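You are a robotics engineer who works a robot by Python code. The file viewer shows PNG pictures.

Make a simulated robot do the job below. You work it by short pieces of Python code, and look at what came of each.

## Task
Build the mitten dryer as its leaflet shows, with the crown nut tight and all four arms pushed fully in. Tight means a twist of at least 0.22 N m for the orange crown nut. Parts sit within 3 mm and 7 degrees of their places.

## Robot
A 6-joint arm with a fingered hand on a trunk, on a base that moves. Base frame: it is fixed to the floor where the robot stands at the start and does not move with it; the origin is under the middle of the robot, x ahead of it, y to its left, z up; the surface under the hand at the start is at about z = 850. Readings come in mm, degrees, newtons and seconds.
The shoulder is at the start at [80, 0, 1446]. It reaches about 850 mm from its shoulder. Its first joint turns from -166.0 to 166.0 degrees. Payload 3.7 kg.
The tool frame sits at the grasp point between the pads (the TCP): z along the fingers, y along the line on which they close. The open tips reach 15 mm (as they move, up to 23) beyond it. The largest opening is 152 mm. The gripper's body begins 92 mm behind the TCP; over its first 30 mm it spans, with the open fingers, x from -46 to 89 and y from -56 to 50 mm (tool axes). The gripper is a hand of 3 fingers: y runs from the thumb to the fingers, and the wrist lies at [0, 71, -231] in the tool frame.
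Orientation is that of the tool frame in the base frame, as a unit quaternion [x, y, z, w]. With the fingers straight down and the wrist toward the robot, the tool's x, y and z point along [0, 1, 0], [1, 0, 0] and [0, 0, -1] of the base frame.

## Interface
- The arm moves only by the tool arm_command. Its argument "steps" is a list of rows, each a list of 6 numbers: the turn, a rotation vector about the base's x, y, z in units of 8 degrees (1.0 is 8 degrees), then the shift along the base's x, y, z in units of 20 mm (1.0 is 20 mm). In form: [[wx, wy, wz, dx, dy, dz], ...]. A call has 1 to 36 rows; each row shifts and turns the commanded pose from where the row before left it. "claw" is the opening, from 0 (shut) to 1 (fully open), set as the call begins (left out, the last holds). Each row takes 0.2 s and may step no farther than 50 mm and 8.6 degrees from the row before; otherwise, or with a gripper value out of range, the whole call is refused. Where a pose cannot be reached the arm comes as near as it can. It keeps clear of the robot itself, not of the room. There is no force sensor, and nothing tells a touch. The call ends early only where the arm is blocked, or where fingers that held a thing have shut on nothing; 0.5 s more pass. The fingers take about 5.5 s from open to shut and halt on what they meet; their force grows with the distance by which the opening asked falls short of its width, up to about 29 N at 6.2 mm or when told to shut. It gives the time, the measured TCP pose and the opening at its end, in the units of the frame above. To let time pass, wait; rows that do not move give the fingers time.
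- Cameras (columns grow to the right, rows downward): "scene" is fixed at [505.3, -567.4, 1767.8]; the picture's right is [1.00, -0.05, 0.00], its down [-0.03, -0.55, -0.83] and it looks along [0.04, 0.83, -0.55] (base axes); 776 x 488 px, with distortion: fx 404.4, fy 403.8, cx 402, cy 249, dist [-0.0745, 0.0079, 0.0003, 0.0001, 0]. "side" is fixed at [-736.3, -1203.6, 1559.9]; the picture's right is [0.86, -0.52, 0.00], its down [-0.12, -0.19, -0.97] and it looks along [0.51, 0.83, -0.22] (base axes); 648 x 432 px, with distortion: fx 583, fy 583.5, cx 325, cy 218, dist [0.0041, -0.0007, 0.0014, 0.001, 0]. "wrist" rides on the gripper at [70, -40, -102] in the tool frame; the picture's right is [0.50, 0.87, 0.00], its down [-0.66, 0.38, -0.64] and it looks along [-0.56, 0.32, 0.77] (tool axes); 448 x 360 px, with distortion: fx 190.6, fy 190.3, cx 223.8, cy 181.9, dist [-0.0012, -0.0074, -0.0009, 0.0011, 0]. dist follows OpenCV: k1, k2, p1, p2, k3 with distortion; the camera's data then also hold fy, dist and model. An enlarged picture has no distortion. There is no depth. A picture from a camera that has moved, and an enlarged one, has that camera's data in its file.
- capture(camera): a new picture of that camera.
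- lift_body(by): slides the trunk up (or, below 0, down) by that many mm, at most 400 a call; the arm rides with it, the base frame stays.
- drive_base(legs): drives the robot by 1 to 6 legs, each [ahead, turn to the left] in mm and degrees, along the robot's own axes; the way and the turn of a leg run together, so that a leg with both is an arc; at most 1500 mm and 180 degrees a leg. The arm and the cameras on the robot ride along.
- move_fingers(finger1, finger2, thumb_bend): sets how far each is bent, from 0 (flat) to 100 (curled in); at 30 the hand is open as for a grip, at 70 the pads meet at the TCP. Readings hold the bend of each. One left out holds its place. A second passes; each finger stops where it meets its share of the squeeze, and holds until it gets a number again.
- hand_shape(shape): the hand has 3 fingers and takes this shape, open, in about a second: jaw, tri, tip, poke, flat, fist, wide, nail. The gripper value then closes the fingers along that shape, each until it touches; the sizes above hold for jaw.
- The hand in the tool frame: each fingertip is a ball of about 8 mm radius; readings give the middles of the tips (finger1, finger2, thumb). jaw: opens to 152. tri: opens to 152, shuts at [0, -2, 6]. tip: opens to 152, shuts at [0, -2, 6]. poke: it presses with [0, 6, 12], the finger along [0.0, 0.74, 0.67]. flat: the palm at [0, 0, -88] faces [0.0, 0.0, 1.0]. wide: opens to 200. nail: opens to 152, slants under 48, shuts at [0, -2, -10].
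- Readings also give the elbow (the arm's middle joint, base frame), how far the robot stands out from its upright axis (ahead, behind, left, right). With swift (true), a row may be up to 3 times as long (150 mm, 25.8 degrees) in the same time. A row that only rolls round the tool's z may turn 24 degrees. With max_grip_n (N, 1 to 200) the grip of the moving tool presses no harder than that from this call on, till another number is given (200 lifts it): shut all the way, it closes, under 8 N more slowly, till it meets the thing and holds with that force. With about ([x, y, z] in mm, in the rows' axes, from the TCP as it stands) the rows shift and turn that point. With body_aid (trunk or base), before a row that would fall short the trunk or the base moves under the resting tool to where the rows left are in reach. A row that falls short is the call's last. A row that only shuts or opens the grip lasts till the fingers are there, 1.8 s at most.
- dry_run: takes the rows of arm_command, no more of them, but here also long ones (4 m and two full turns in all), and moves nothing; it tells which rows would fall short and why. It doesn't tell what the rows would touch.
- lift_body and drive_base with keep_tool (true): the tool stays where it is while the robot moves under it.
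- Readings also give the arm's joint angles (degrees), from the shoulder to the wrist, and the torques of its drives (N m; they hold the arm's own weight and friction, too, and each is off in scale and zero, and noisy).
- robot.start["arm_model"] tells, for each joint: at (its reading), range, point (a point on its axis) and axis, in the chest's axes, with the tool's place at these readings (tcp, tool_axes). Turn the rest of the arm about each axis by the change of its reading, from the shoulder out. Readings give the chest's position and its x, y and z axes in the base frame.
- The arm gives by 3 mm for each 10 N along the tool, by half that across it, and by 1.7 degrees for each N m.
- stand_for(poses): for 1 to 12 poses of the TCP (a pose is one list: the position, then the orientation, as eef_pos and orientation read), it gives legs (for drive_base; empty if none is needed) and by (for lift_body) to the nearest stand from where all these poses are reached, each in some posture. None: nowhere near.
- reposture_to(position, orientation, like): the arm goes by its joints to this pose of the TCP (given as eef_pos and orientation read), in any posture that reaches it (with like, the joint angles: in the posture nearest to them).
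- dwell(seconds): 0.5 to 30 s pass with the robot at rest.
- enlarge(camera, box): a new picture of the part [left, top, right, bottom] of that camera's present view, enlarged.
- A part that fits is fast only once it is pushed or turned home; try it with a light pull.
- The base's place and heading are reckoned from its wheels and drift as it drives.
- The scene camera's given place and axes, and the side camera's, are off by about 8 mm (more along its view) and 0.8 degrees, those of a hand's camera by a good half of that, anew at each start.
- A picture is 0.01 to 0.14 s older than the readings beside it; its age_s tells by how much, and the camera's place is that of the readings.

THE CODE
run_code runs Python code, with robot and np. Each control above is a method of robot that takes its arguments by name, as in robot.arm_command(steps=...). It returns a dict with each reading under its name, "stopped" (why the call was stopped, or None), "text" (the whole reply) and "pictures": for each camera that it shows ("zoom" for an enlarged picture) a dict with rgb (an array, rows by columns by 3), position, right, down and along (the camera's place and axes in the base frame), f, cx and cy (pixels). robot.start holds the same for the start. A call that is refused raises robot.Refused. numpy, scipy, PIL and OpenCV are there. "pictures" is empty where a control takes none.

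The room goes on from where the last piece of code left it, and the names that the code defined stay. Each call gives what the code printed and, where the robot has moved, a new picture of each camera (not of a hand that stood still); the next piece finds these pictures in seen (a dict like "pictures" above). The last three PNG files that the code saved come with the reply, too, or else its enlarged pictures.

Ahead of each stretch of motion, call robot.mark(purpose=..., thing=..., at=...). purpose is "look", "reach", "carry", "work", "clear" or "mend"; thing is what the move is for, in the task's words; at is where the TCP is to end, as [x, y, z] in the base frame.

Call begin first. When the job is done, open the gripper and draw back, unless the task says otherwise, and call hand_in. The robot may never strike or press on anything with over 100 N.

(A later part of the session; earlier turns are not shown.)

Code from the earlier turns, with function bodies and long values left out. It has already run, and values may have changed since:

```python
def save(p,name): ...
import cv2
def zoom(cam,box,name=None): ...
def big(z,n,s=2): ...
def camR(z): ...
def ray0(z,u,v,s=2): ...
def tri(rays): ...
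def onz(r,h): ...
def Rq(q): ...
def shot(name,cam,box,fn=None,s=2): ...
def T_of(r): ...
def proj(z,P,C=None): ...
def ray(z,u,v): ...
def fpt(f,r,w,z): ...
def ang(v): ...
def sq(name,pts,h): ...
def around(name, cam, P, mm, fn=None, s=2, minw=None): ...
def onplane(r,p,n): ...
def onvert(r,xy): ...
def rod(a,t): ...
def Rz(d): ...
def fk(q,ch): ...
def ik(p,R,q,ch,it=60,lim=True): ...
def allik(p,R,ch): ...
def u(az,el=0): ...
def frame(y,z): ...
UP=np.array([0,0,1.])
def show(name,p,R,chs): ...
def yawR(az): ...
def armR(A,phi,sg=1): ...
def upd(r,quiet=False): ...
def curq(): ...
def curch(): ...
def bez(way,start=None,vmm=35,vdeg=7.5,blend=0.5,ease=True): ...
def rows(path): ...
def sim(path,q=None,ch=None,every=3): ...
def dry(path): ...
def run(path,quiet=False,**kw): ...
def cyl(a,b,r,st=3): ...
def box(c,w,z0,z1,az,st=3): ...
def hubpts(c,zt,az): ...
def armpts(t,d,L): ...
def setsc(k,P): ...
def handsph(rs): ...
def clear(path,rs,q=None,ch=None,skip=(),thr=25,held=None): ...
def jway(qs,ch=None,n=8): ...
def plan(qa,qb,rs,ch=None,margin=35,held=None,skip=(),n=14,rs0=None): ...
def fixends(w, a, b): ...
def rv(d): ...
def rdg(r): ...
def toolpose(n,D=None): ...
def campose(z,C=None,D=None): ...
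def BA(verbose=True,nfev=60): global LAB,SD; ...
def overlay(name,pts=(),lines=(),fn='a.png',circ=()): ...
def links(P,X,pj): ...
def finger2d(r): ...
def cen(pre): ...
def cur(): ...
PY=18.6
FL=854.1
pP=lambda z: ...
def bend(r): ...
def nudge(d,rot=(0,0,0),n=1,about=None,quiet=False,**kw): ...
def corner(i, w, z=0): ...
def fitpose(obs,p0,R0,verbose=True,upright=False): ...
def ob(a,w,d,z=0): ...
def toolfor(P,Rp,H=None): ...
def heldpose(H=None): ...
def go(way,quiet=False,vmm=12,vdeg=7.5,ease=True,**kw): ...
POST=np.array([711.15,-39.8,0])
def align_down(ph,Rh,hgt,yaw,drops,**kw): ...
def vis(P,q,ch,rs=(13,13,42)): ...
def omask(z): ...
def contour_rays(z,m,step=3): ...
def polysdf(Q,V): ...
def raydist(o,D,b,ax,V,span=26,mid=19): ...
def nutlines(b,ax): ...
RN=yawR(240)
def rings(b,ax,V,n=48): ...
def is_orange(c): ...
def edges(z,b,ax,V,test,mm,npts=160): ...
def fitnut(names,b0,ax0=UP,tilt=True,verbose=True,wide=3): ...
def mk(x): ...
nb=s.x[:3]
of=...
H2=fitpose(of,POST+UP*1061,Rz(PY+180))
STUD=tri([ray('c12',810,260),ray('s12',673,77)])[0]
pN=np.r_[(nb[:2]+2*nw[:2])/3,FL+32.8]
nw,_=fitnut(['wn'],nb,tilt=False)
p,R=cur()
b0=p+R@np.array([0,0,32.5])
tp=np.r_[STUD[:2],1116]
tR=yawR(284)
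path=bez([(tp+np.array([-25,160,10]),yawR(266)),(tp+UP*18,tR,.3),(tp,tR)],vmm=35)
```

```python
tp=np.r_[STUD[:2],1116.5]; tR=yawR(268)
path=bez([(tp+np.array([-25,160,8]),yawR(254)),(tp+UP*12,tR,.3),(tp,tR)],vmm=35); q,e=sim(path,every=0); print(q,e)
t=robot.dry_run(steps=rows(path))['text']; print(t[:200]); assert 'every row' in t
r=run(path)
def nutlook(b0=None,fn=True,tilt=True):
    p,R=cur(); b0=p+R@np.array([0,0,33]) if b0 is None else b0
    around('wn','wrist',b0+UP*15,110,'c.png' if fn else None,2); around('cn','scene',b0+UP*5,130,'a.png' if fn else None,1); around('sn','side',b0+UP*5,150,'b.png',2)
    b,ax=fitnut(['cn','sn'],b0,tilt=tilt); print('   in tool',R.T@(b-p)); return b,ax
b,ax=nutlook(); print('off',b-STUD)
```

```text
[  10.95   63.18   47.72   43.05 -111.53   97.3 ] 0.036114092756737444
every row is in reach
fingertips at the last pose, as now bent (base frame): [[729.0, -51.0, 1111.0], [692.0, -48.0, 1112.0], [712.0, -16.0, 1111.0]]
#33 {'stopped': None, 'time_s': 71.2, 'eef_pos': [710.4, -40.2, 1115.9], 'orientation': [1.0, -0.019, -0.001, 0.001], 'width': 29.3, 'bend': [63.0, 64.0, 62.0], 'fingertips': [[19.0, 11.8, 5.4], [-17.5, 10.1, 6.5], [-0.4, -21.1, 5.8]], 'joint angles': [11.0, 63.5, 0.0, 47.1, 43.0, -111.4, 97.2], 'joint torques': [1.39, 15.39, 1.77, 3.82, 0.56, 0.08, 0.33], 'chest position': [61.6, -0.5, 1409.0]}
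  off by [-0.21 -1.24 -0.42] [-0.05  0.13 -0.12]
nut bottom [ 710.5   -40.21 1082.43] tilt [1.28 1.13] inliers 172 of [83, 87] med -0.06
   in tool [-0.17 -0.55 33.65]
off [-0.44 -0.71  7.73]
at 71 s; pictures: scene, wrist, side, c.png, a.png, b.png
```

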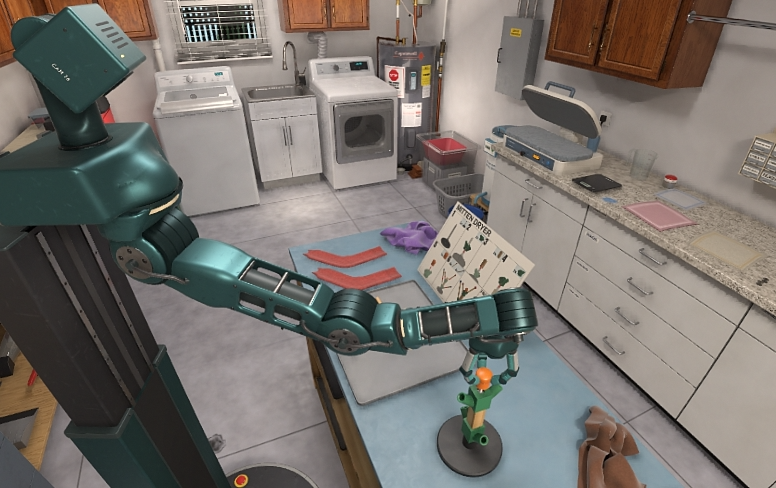

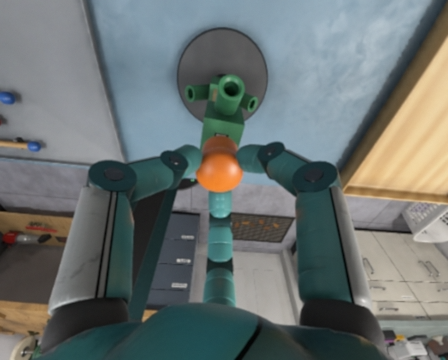

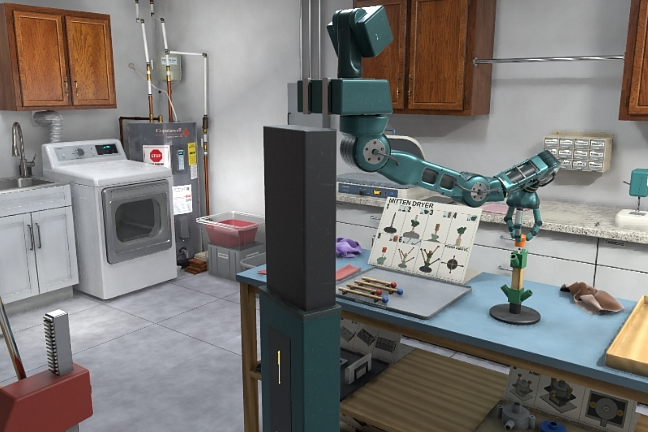

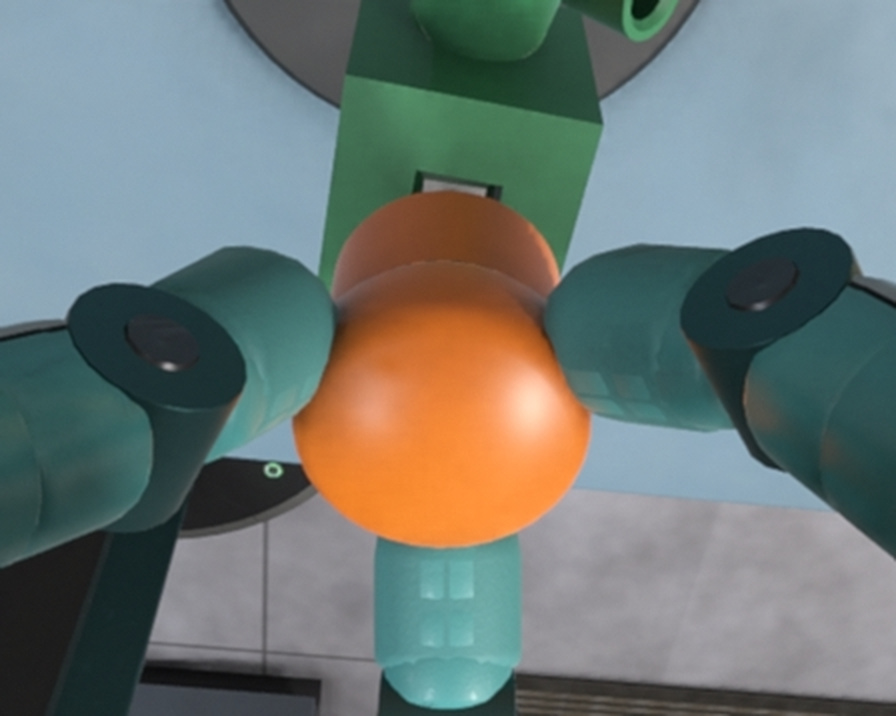

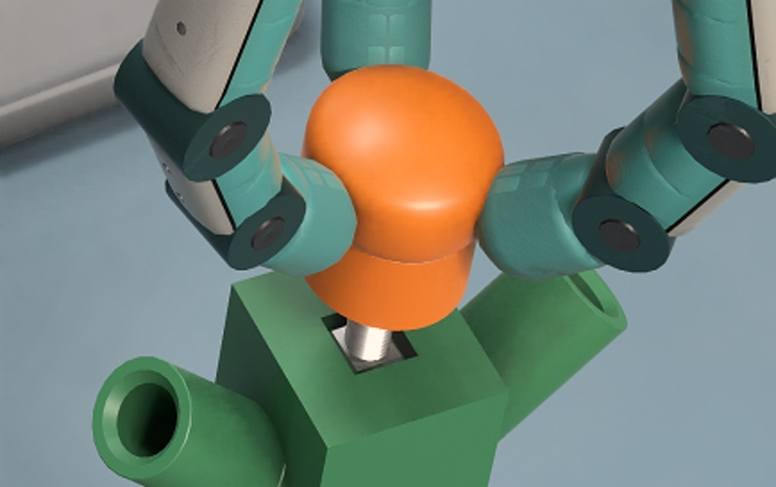

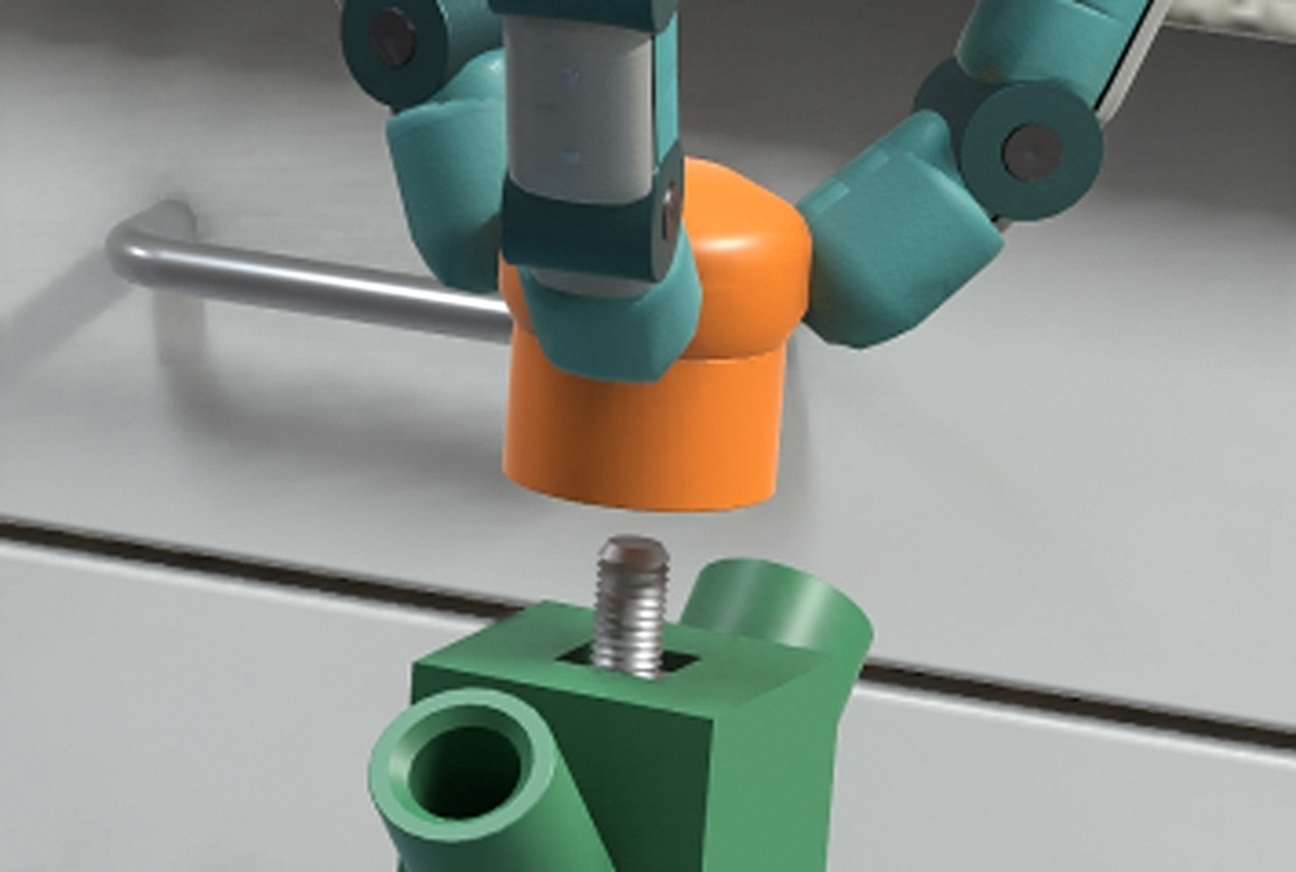

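```python
p,R=cur(); d=STUD-b-np.r_[ax[:2]*8,0]; d[2]=0
r=run([(p,R)]+[(p+d-UP*h,Rz(a)@R) for h,a in((2,3),(5,7),(8,10),(10.5,10),(12.5,10),(14,10))])
b,ax=nutlook(); print('off',b-STUD)
```

```text
#34 {'stopped': None, 'time_s': 72.9, 'eef_pos': [710.8, -38.4, 1102.4], 'orientation': [0.998, 0.07, -0.001, 0.001], 'width': 29.6, 'bend': [63.0, 64.0, 62.0], 'fingertips': [[19.0, 11.8, 5.4], [-17.5, 10.1, 6.5], [-0.4, -21.1, 5.8]], 'joint angles': [10.7, 66.8, 0.0, 36.7, 41.1, -112.3, 84.6], 'joint torques': [1.53, 15.94, 1.59, 4.1, 0.72, 0.04, 0.23], 'chest position': [61.5, -1.0, 1409.0]}
  off by [-0.04 -0.02  0.42] [-0.02 -0.03  0.09]
nut bottom [ 711.03  -39.34 1068.97] tilt [0.29 1.2 ] inliers 168 of [88, 92] med -0.02
   in tool [ 0.26 -0.9  33.53]
off [ 0.09  0.16 -5.73]
at 73 s; pictures: scene, wrist, side, c.png, a.png, b.png
```

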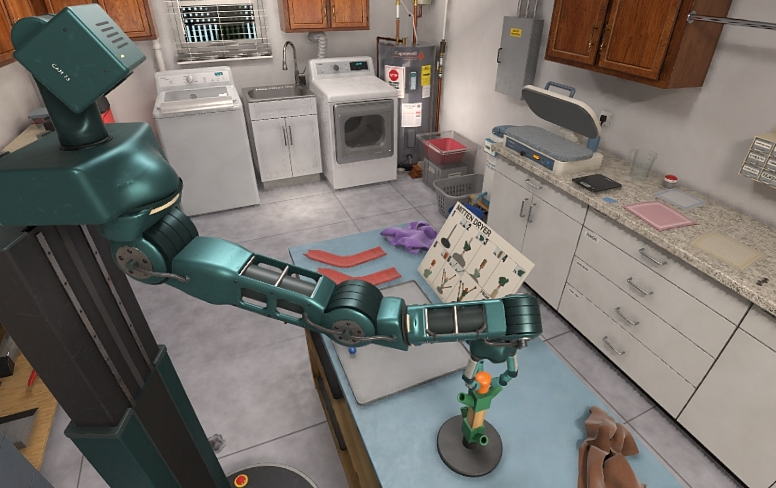

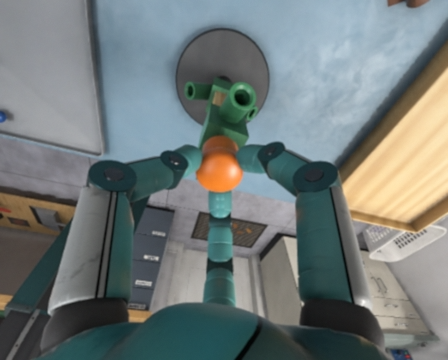

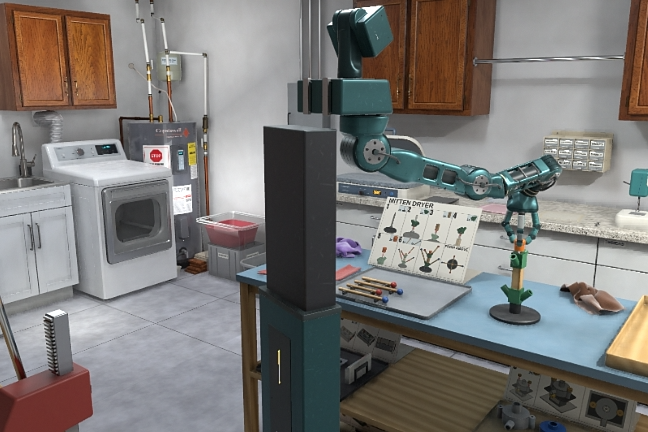

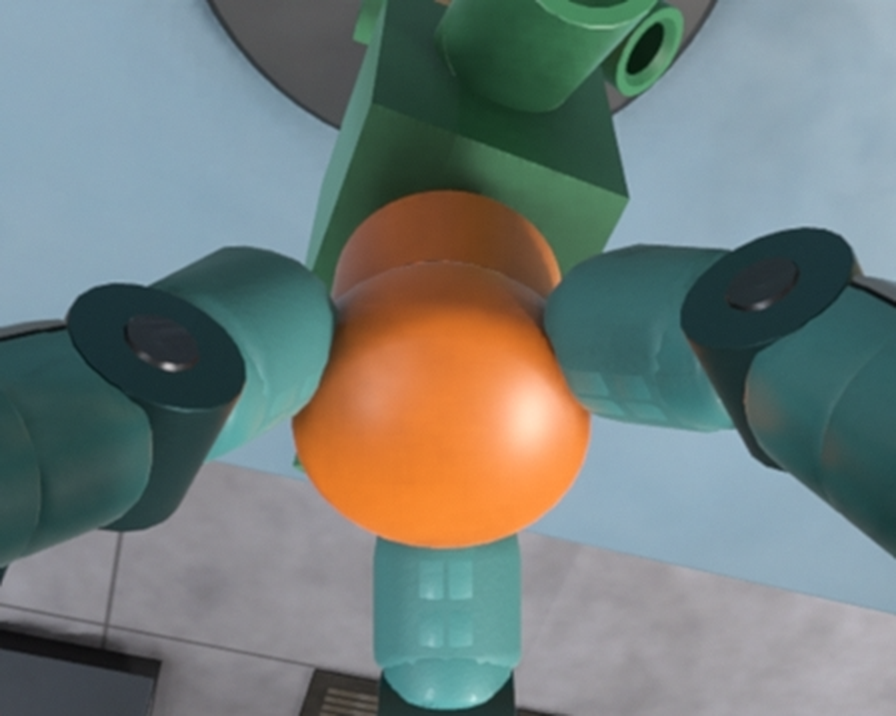

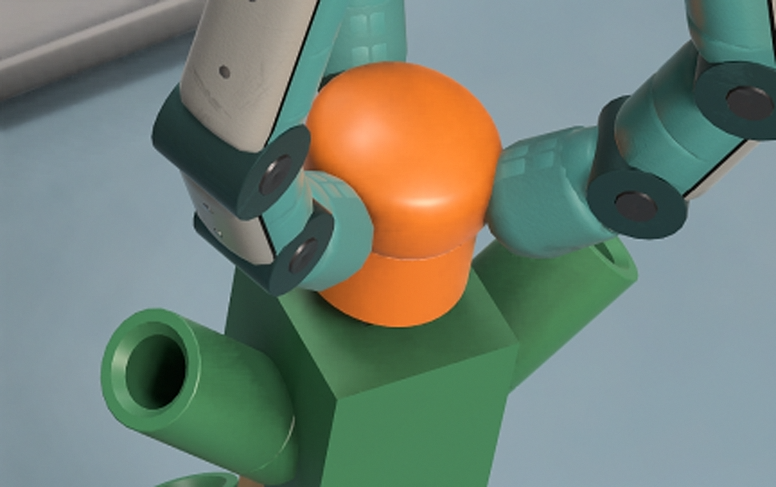

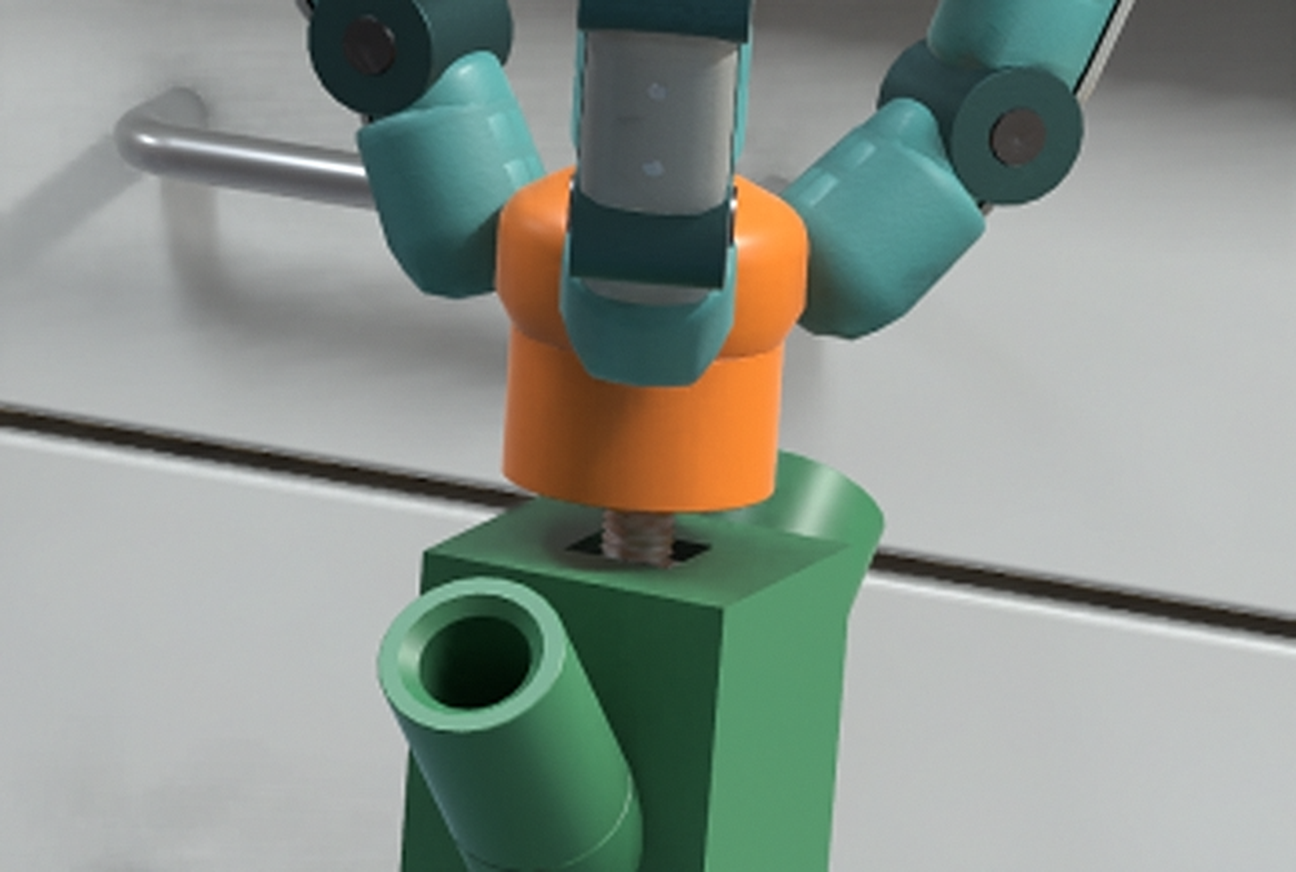

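```python
r=nudge([0,-.2,-6],n=4)
b,ax=nutlook(); print('gap',b[2]-H2[0][2])
```

```text
#35 {'stopped': None, 'time_s': 74.2, 'eef_pos': [712.3, -39.9, 1099.0], 'orientation': [0.998, 0.07, 0.0, 0.0], 'width': 30.0, 'bend': [63.0, 64.0, 62.0], 'fingertips': [[19.0, 11.8, 5.4], [-18.2, 10.5, 5.2], [-0.3, -21.9, 5.4]], 'joint angles': [10.8, 66.7, 0.0, 35.9, 41.0, -111.7, 83.9], 'joint torques': [1.21, 13.96, 1.57, 3.36, 0.55, 0.08, 0.29], 'chest position': [61.0, 1.0, 1407.8]}
  off by [0.5  0.23 1.43] [ 0.13 -0.06  0.02]
nut bottom [ 711.11  -39.78 1065.82] tilt [-0.05 -0.15] inliers 170 of [91, 91] med -0.03
   in tool [-0.27 -0.42 32.12]
gap 5.0012865238250015
at 74 s; pictures: scene, wrist, side, c.png, a.png, b.png
```

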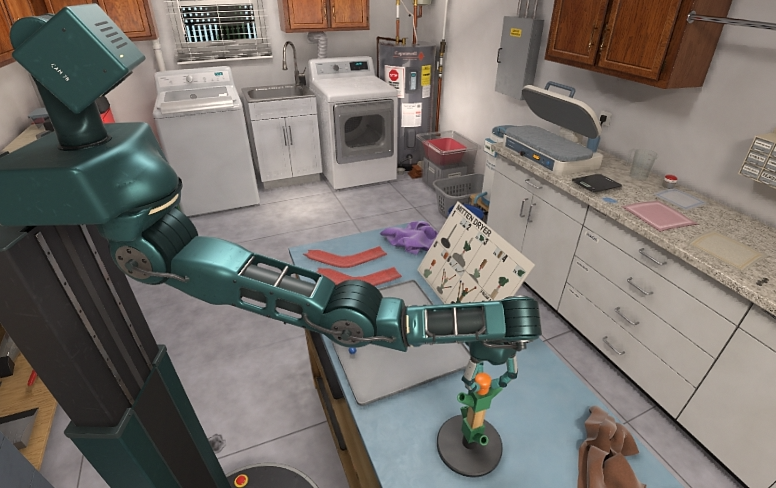

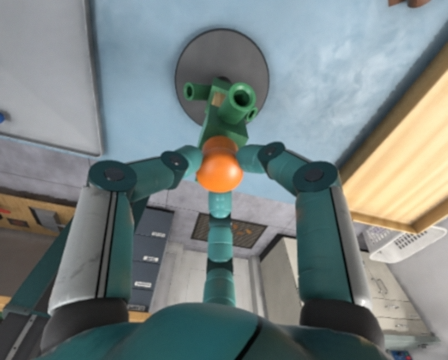

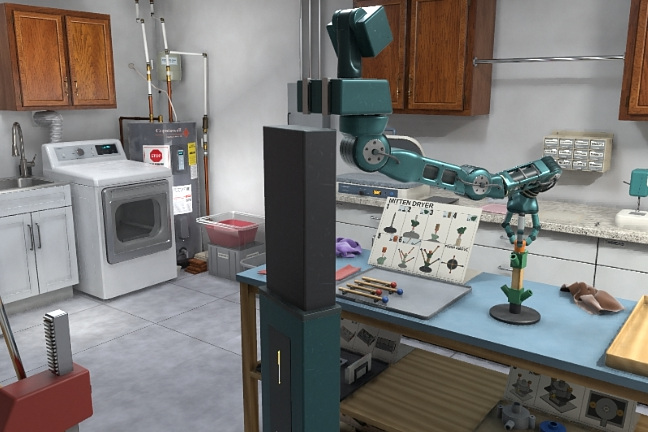

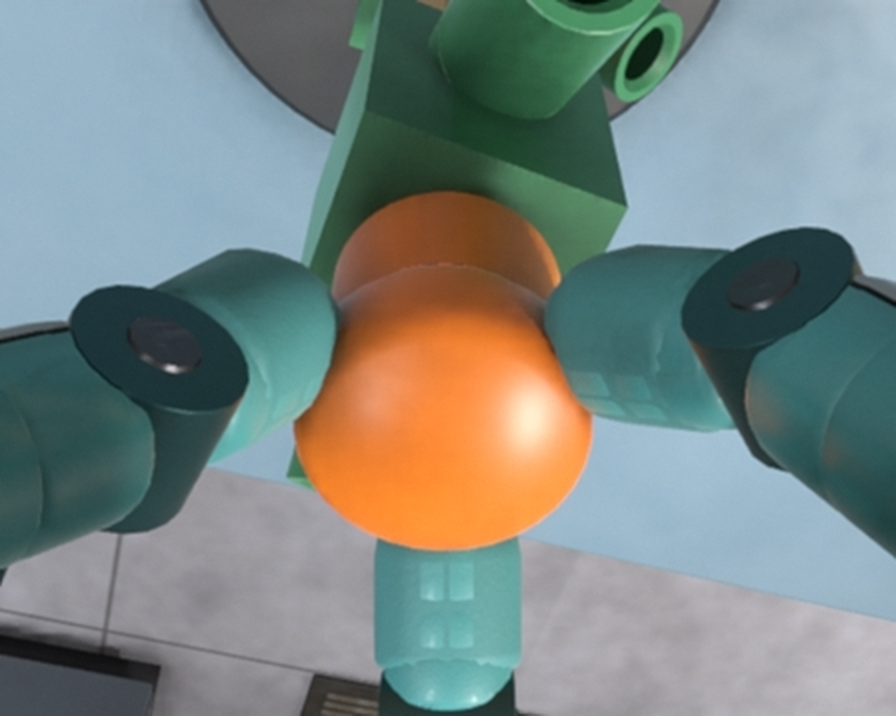

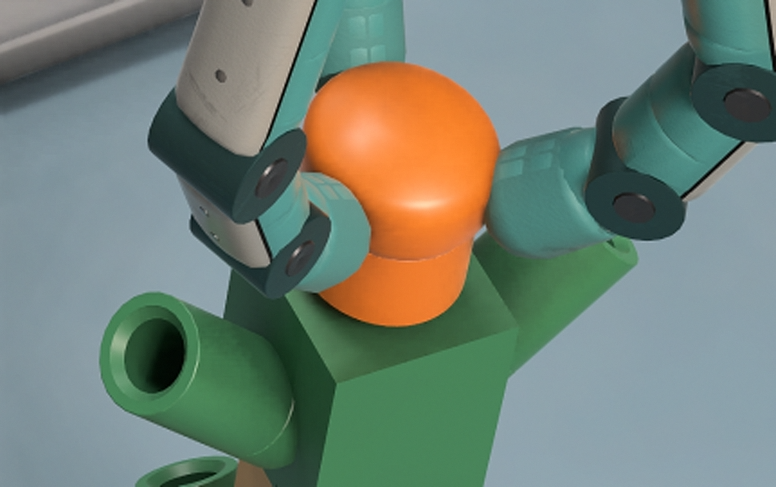

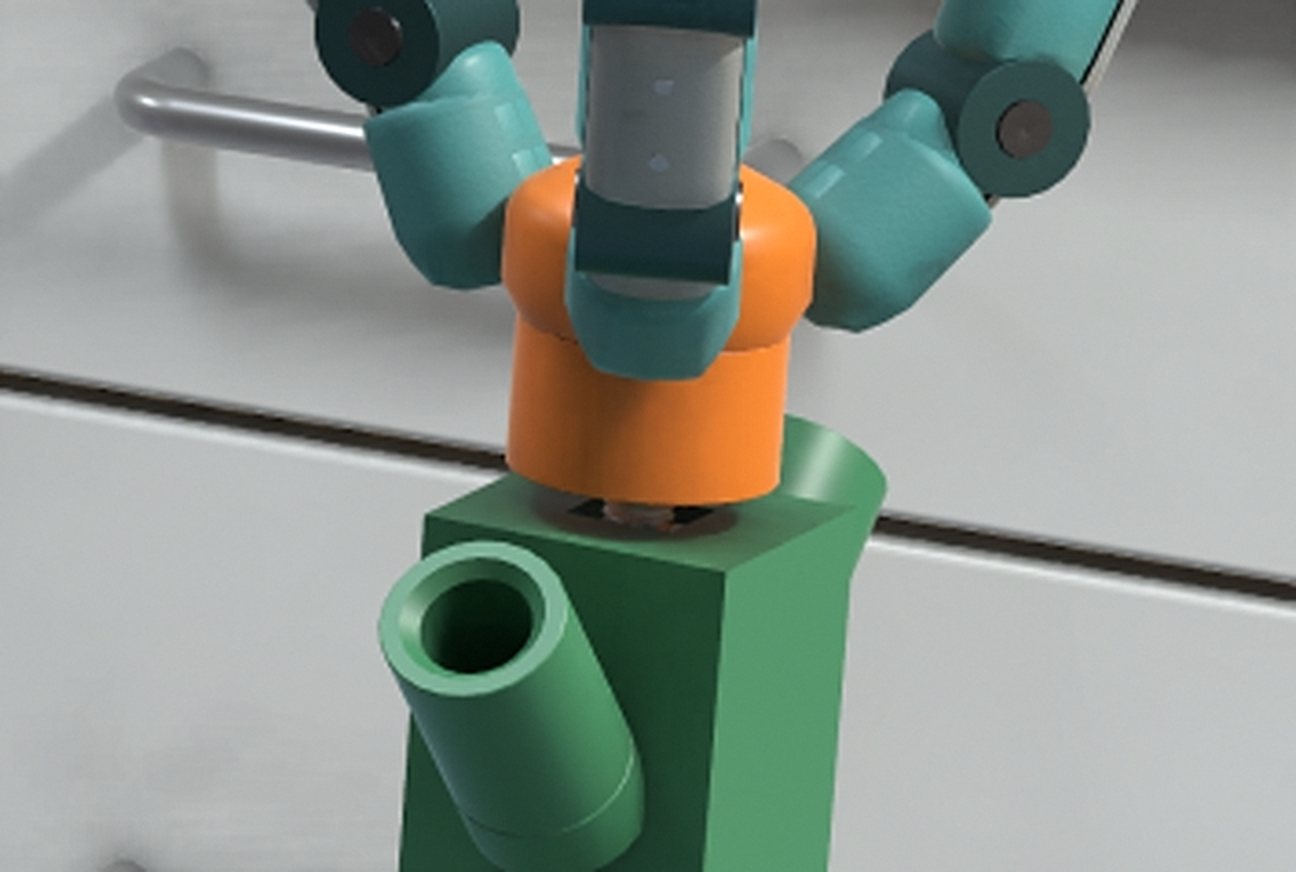

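```python
robot.mark(purpose='work',thing='orange crown nut',at=[711,-39.5,1094])
def yawnow(): return ang(cur()[1][:,1])%360
def prof(total,vmax):
    n=2
    while True:
        w=np.ones(n); w[0]=w[-1]=.5
        if w.sum()*vmax>=abs(total): return w/w.sum()*total
        n+=1
def roll(to,vmax=12,quiet=False,**kw):
    st=[[0,0,a/8,0,0,0] for a in prof(to-yawnow(),vmax)]
    return upd(robot.arm_command(steps=st,**kw),quiet)
r=roll(189)
b,ax=nutlook(); print('gap',b[2]-H2[0][2],'yaw',yawnow())
```

```text
#36 {'stopped': None, 'time_s': 76.5, 'eef_pos': [709.8, -40.2, 1098.3], 'orientation': [0.761, -0.648, -0.002, -0.001], 'width': 30.2, 'bend': [63.0, 64.0, 62.0], 'fingertips': [[19.0, 11.8, 5.4], [-18.2, 10.5, 5.2], [-0.3, -21.9, 5.4]], 'joint angles': [5.8, 46.7, 0.0, 80.1, 9.7, -87.9, 168.3], 'joint torques': [1.83, 12.84, 1.77, 3.08, 0.21, 0.43, 0.31], 'chest position': [61.0, 1.1, 1407.8]}
nut bottom [ 711.09  -39.77 1065.54] tilt [-0.3  -1.01] inliers 149 of [73, 84] med -0.03
   in tool [ 0.55 -0.89 31.97]
gap 4.7283042031981495 yaw 189.13145675989483
at 76 s; pictures: scene, wrist, side, c.png, a.png, b.png
```

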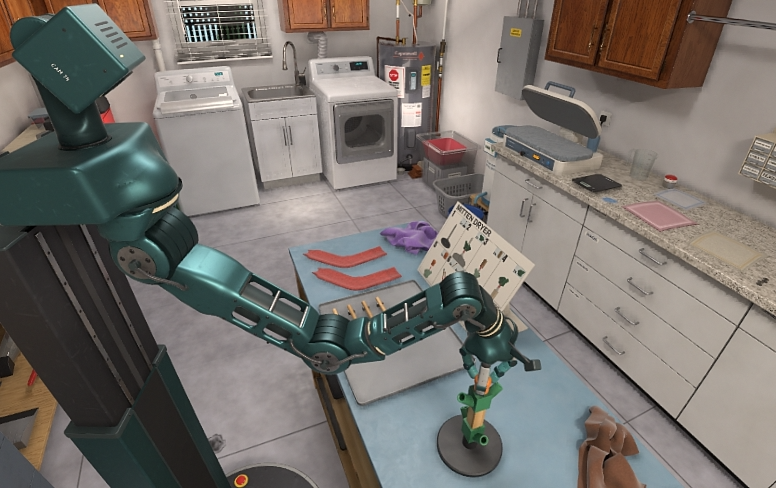

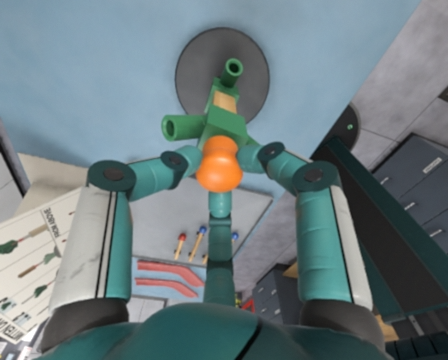

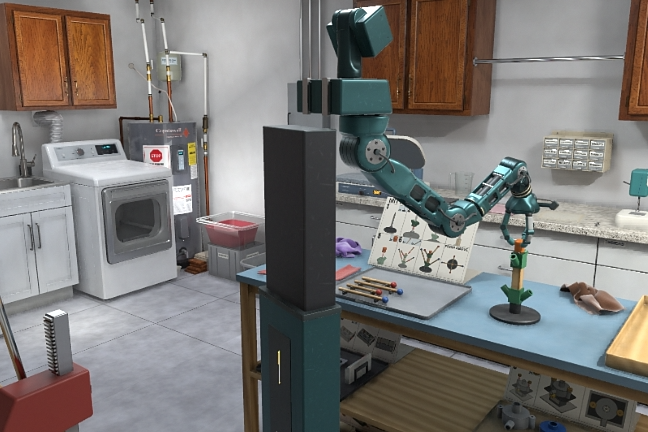

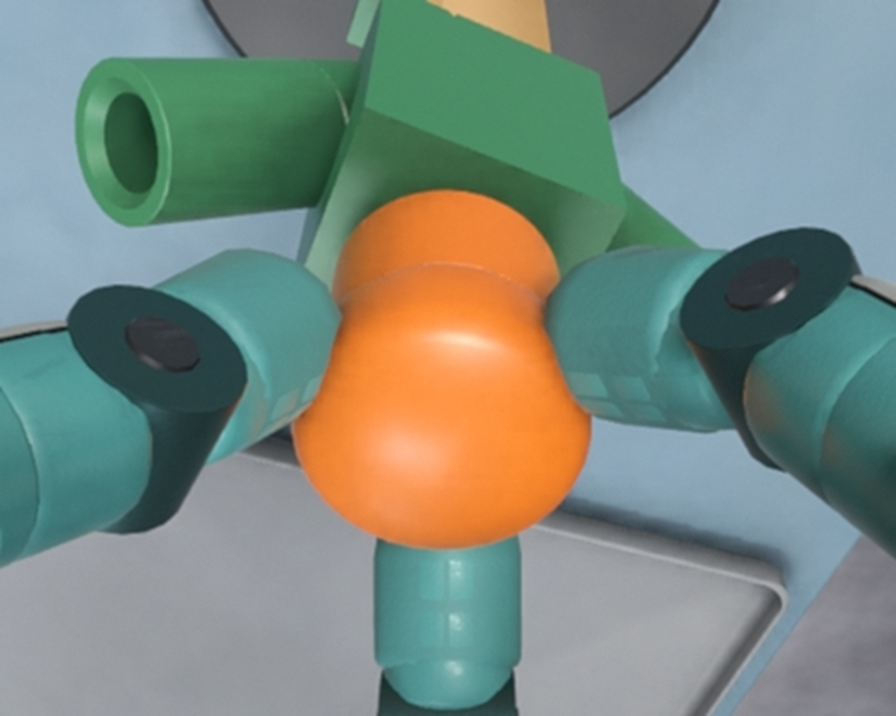

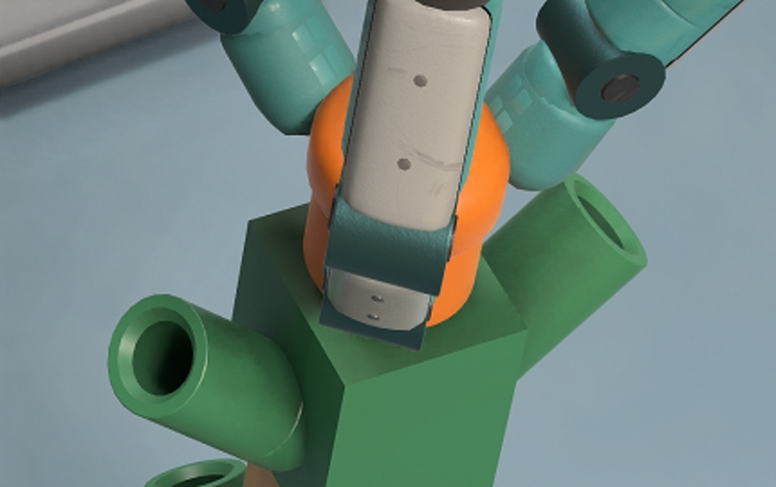

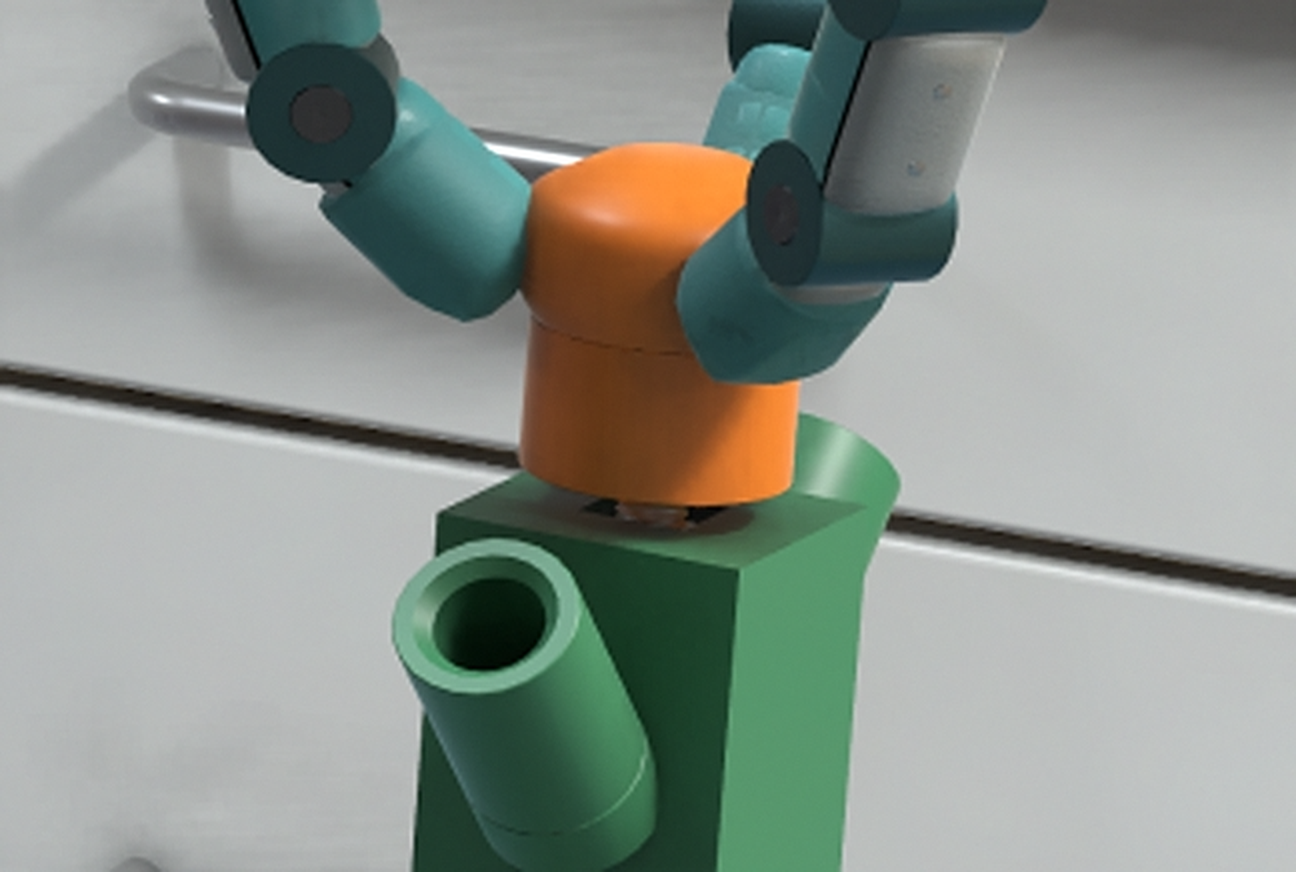

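```python
def wristnut():
    p,R=cur(); b0=p+R@np.array([0,0,31]); around('wn','wrist',b0+UP*15,110); b,_=fitnut(['wn'],b0,tilt=False,verbose=False); return b-p
def gapnow(fn=None):
    b0=np.r_[STUD[:2],H2[0][2]+GAP[-1]]; around('cn','scene',POST+UP*1068,130); around('sn','side',POST+UP*1068,150,fn)
    b,ax=fitnut(['cn','sn'],b0,tilt=False,verbose=False,wide=2); GAP.append(b[2]-H2[0][2]); return b
GAP=[4.73]; TURN=[89]
def back(to=282,d=(0,0,0)):
    tot=to-yawnow(); st=[[0]*6]+[[0,0,a/8,0,0,0] for a in np.array([.6,1,1,1,.7])/4.3*(tot-7)]+[[0,0,7/8,*(np.array(d)/20)]]
    return upd(robot.arm_command(steps=st,claw=0.28),True)
def stroke(to=188,grip=15,vmax=14):
    y0=yawnow(); r=upd(robot.arm_command(steps=[[0]*6]+[[0,0,a/8,0,0,0] for a in prof(to-y0,vmax)],claw=0,max_grip_n=grip),True); TURN.append(y0-yawnow()); return r
def brief(r): print('  t',r['time_s'],r['stopped'],'p',cur()[0],'yaw %.1f'%yawnow(),'tilt',np.degrees(cur()[1][:2,2]),'w',r['width'],'tq',r['joint torques'],'ch',r['chest position'][2])
r=back(); brief(r); o=wristnut(); print('nut from tcp',o,r['fingertips'])
if not r['stopped'] and np.linalg.norm(o[:2])<2:
    r=stroke(); brief(r); print(gapnow('b.png'),GAP[-1],wristnut(),r['fingertips'])
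```

```text
t 79.1 None p [ 709.91  -39.76 1096.2 ] yaw 282.2 tilt [-0.17 -0.27] w 44.2 tq [1.62, 16.3, 1.71, 4.19, 0.49, 0.02, 0.34] ch 1409.0
nut from tcp [  0.95  -0.14 -29.51] [[26.2, 14.7, 5.5], [-25.6, 14.7, 5.9], [0.2, -29.3, 6.7]]
  t 82.2 None p [ 711.36  -38.81 1096.69] yaw 187.7 tilt [-0.13 -0.04] w 29.5 tq [1.6, 14.67, 1.78, 4.61, 0.06, 0.92, 0.12] ch 1409.0
[ 711.1   -39.87 1065.17] 4.352856660558018 [  0.2   -0.42 -30.05] [[20.1, 11.3, 5.5], [-18.4, 11.3, 5.4], [0.2, -22.2, 6.1]]
at 82 s; pictures: scene, wrist, side, b.png
```

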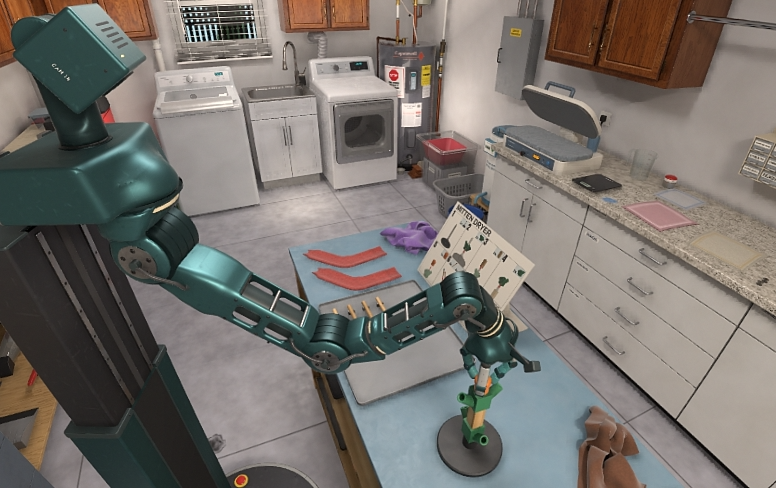

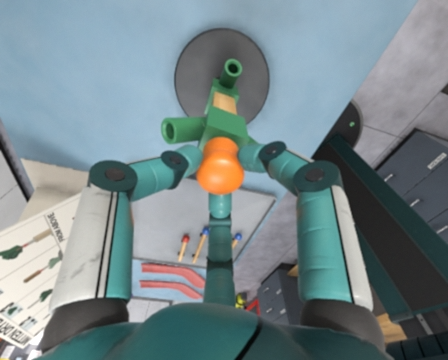

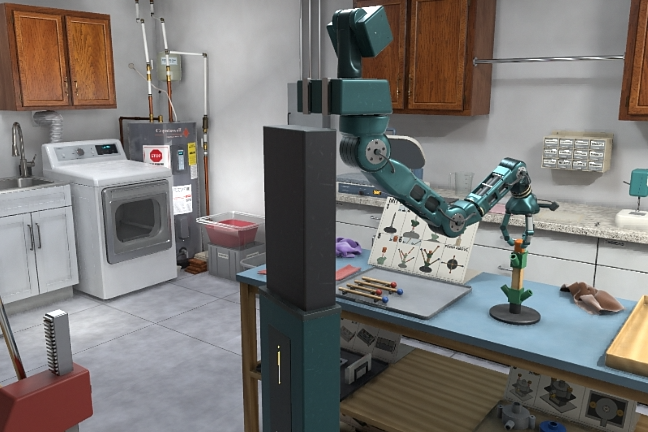

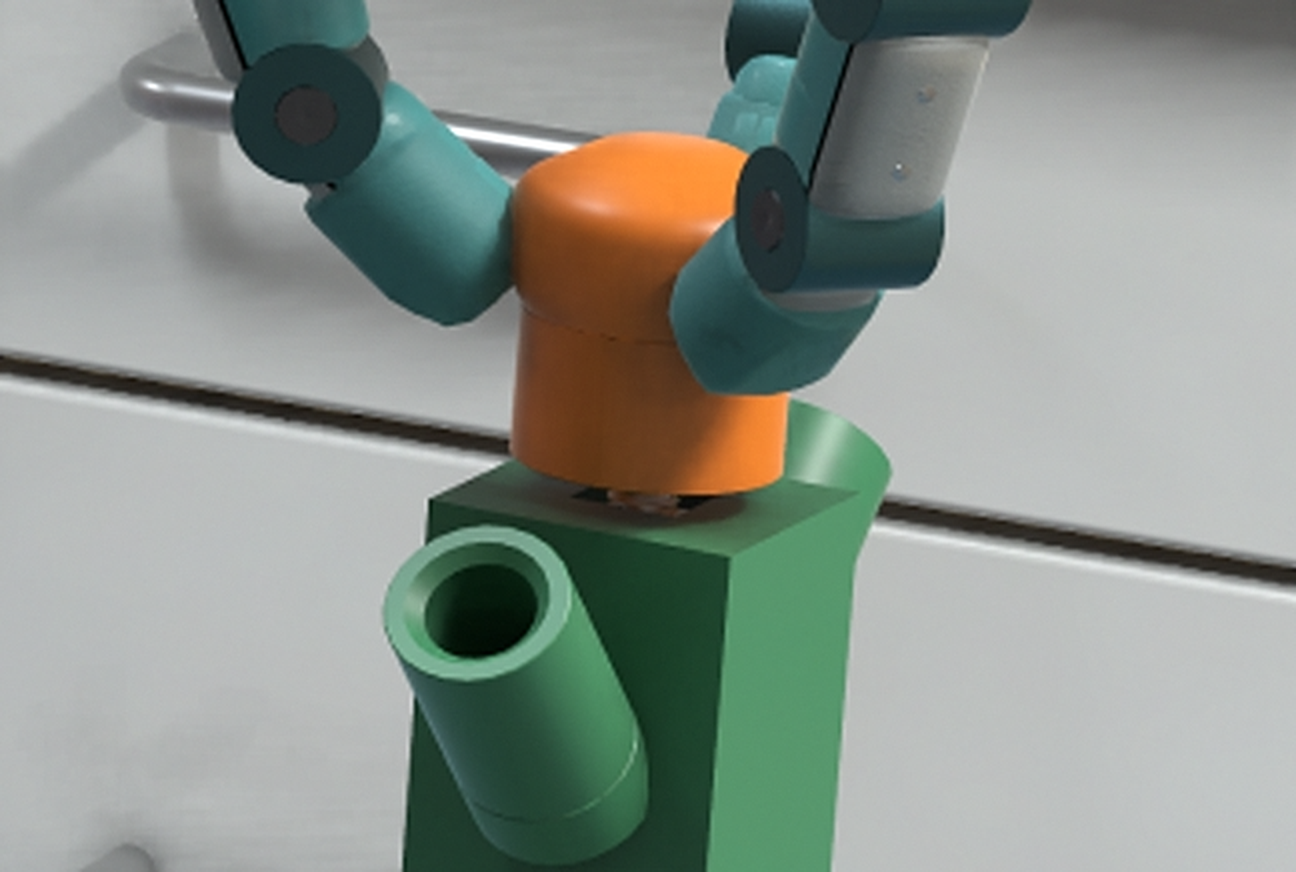

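```python
M1=POST+UP*942+u(PY+270)*45
REFB=None
def standturn():
    # shift of the lower socket's mouth in the scene picture, in mm (right, down)
    global REFB
    z=around('cb','scene',M1,110); g=z['rgb'].astype(np.float32); g=(g[...,1]-g[...,0])/(g.sum(-1)+30)*255+g[...,1]*.3
    if REFB is None: REFB=g[150:340,290:490].copy()
    m=cv2.matchTemplate(g,REFB,cv2.TM_CCOEFF_NORMED); y,x=np.unravel_index(m.argmax(),m.shape); o,R=campose(z)
    return np.array([x-290,y-150])*((M1-o)@R[:,2])/z['f']
print(standturn())
def cycle(stopgap):
    global o
    while GAP[-1]>stopgap:
        d=np.r_[o[:2]*.5 if np.linalg.norm(o[:2])>.9 else [0,0],min(0,o[2]+31.2)]
        r=back(d=d); o=wristnut()
        if r['stopped'] or np.linalg.norm(o[:2])>2.2: brief(r); print('off',o); return
        r=stroke(); gapnow(); sh=standturn(); brief(r); print('     gap %.2f'%GAP[-1],'o',o,'stand',sh)
        if r['stopped'] or GAP[-2]-GAP[-1]<.15 or np.linalg.norm(sh)>2.5: return
cycle(1.45); gapnow('b.png'); GAP.pop(); print(np.round(GAP,2),sum(TURN))
```

```text
[0. 0.]
  t 88.2 None p [ 711.56  -40.66 1096.7 ] yaw 187.9 tilt [ 0.11 -0.07] w 28.5 tq [0.85, 13.47, 1.57, 3.73, 0.51, 0.19, 0.47] ch 1409.0
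     gap 4.03 o [ -0.14  -0.43 -30.54] stand [0. 0.]
  t 94.1 None p [ 711.46  -39.56 1096.73] yaw 187.5 tilt [0.06 0.31] w 27.6 tq [0.6, 14.31, 1.69, 4.71, 0.54, 0.8, 0.42] ch 1409.0
     gap 3.70 o [  0.21  -0.68 -31.69] stand [0. 0.]
  t 100.4 None p [ 712.08  -39.79 1095.9 ] yaw 187.8 tilt [-0.18  0.1 ] w 29.1 tq [1.62, 15.47, 1.35, 4.64, 0.27, 0.43, 0.24] ch 1408.4
     gap 3.35 o [ -0.26  -0.94 -30.56] stand [0. 0.]
  t 106.3 None p [ 713.06  -39.2  1097.65] yaw 188.1 tilt [0.25 0.46] w 27.7 tq [1.13, 14.13, 1.38, 4.37, 0.19, 0.31, 0.37] ch 1408.5
     gap 3.06 o [  0.75  -0.89 -32.32] stand [0. 0.]
  t 112.7 None p [ 711.9   -40.56 1093.65] yaw 187.8 tilt [-0.12  0.14] w 28.5 tq [1.9, 16.22, 1.27, 4.99, 0.1, 1.36, 0.16] ch 1407.5
     gap 2.72 o [ -0.82   0.64 -29.4 ] stand [0. 0.]
  t 118.5 None p [ 712.12  -40.69 1093.71] yaw 188.0 tilt [-0.19  0.21] w 29.7 tq [1.75, 15.52, 1.58, 5.52, 0.09, 1.38, 0.2] ch 1407.5
     gap 2.40 o [ -0.59   0.04 -30.1 ] stand [0. 0.]
  t 124.4 None p [ 711.63  -41.21 1095.1 ] yaw 187.8 tilt [0.1  0.35] w 27.9 tq [1.17, 15.66, 1.67, 5.54, 0.18, 1.19, 0.16] ch 1407.5
     gap 2.11 o [ -1.08   0.94 -31.3 ] stand [0. 0.]
  t 130.3 None p [ 712.83  -40.88 1094.49] yaw 187.8 tilt [0.15 0.03] w 29.0 tq [0.78, 15.91, 1.58, 5.17, 0.58, 0.64, 0.59] ch 1408.6
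     gap 1.81 o [ -0.61  -0.94 -30.41] stand [0. 0.]
  t 136.1 None p [ 711.28  -39.81 1095.79] yaw 188.2 tilt [0.17 0.2 ] w 28.5 tq [3.28, 13.58, 1.36, 3.96, -0.24, 0.41, 0.13] ch 1409.1
     gap 1.47 o [ -0.27   0.16 -31.84] stand [0. 0.]
  t 141.9 None p [ 711.35  -39.1  1094.45] yaw 187.9 tilt [0.29 0.42] w 28.7 tq [2.91, 13.79, 1.63, 4.71, -0.6, 0.35, 0.05] ch 1409.1
     gap 1.14 o [  0.88  -0.18 -30.99] stand [0. 0.]
[4.73 4.35 4.03 3.7  3.35 3.06 2.72 2.4  2.11 1.81 1.47 1.14] 1125.8018862552044
at 142 s; pictures: scene, wrist, side, b.png
```

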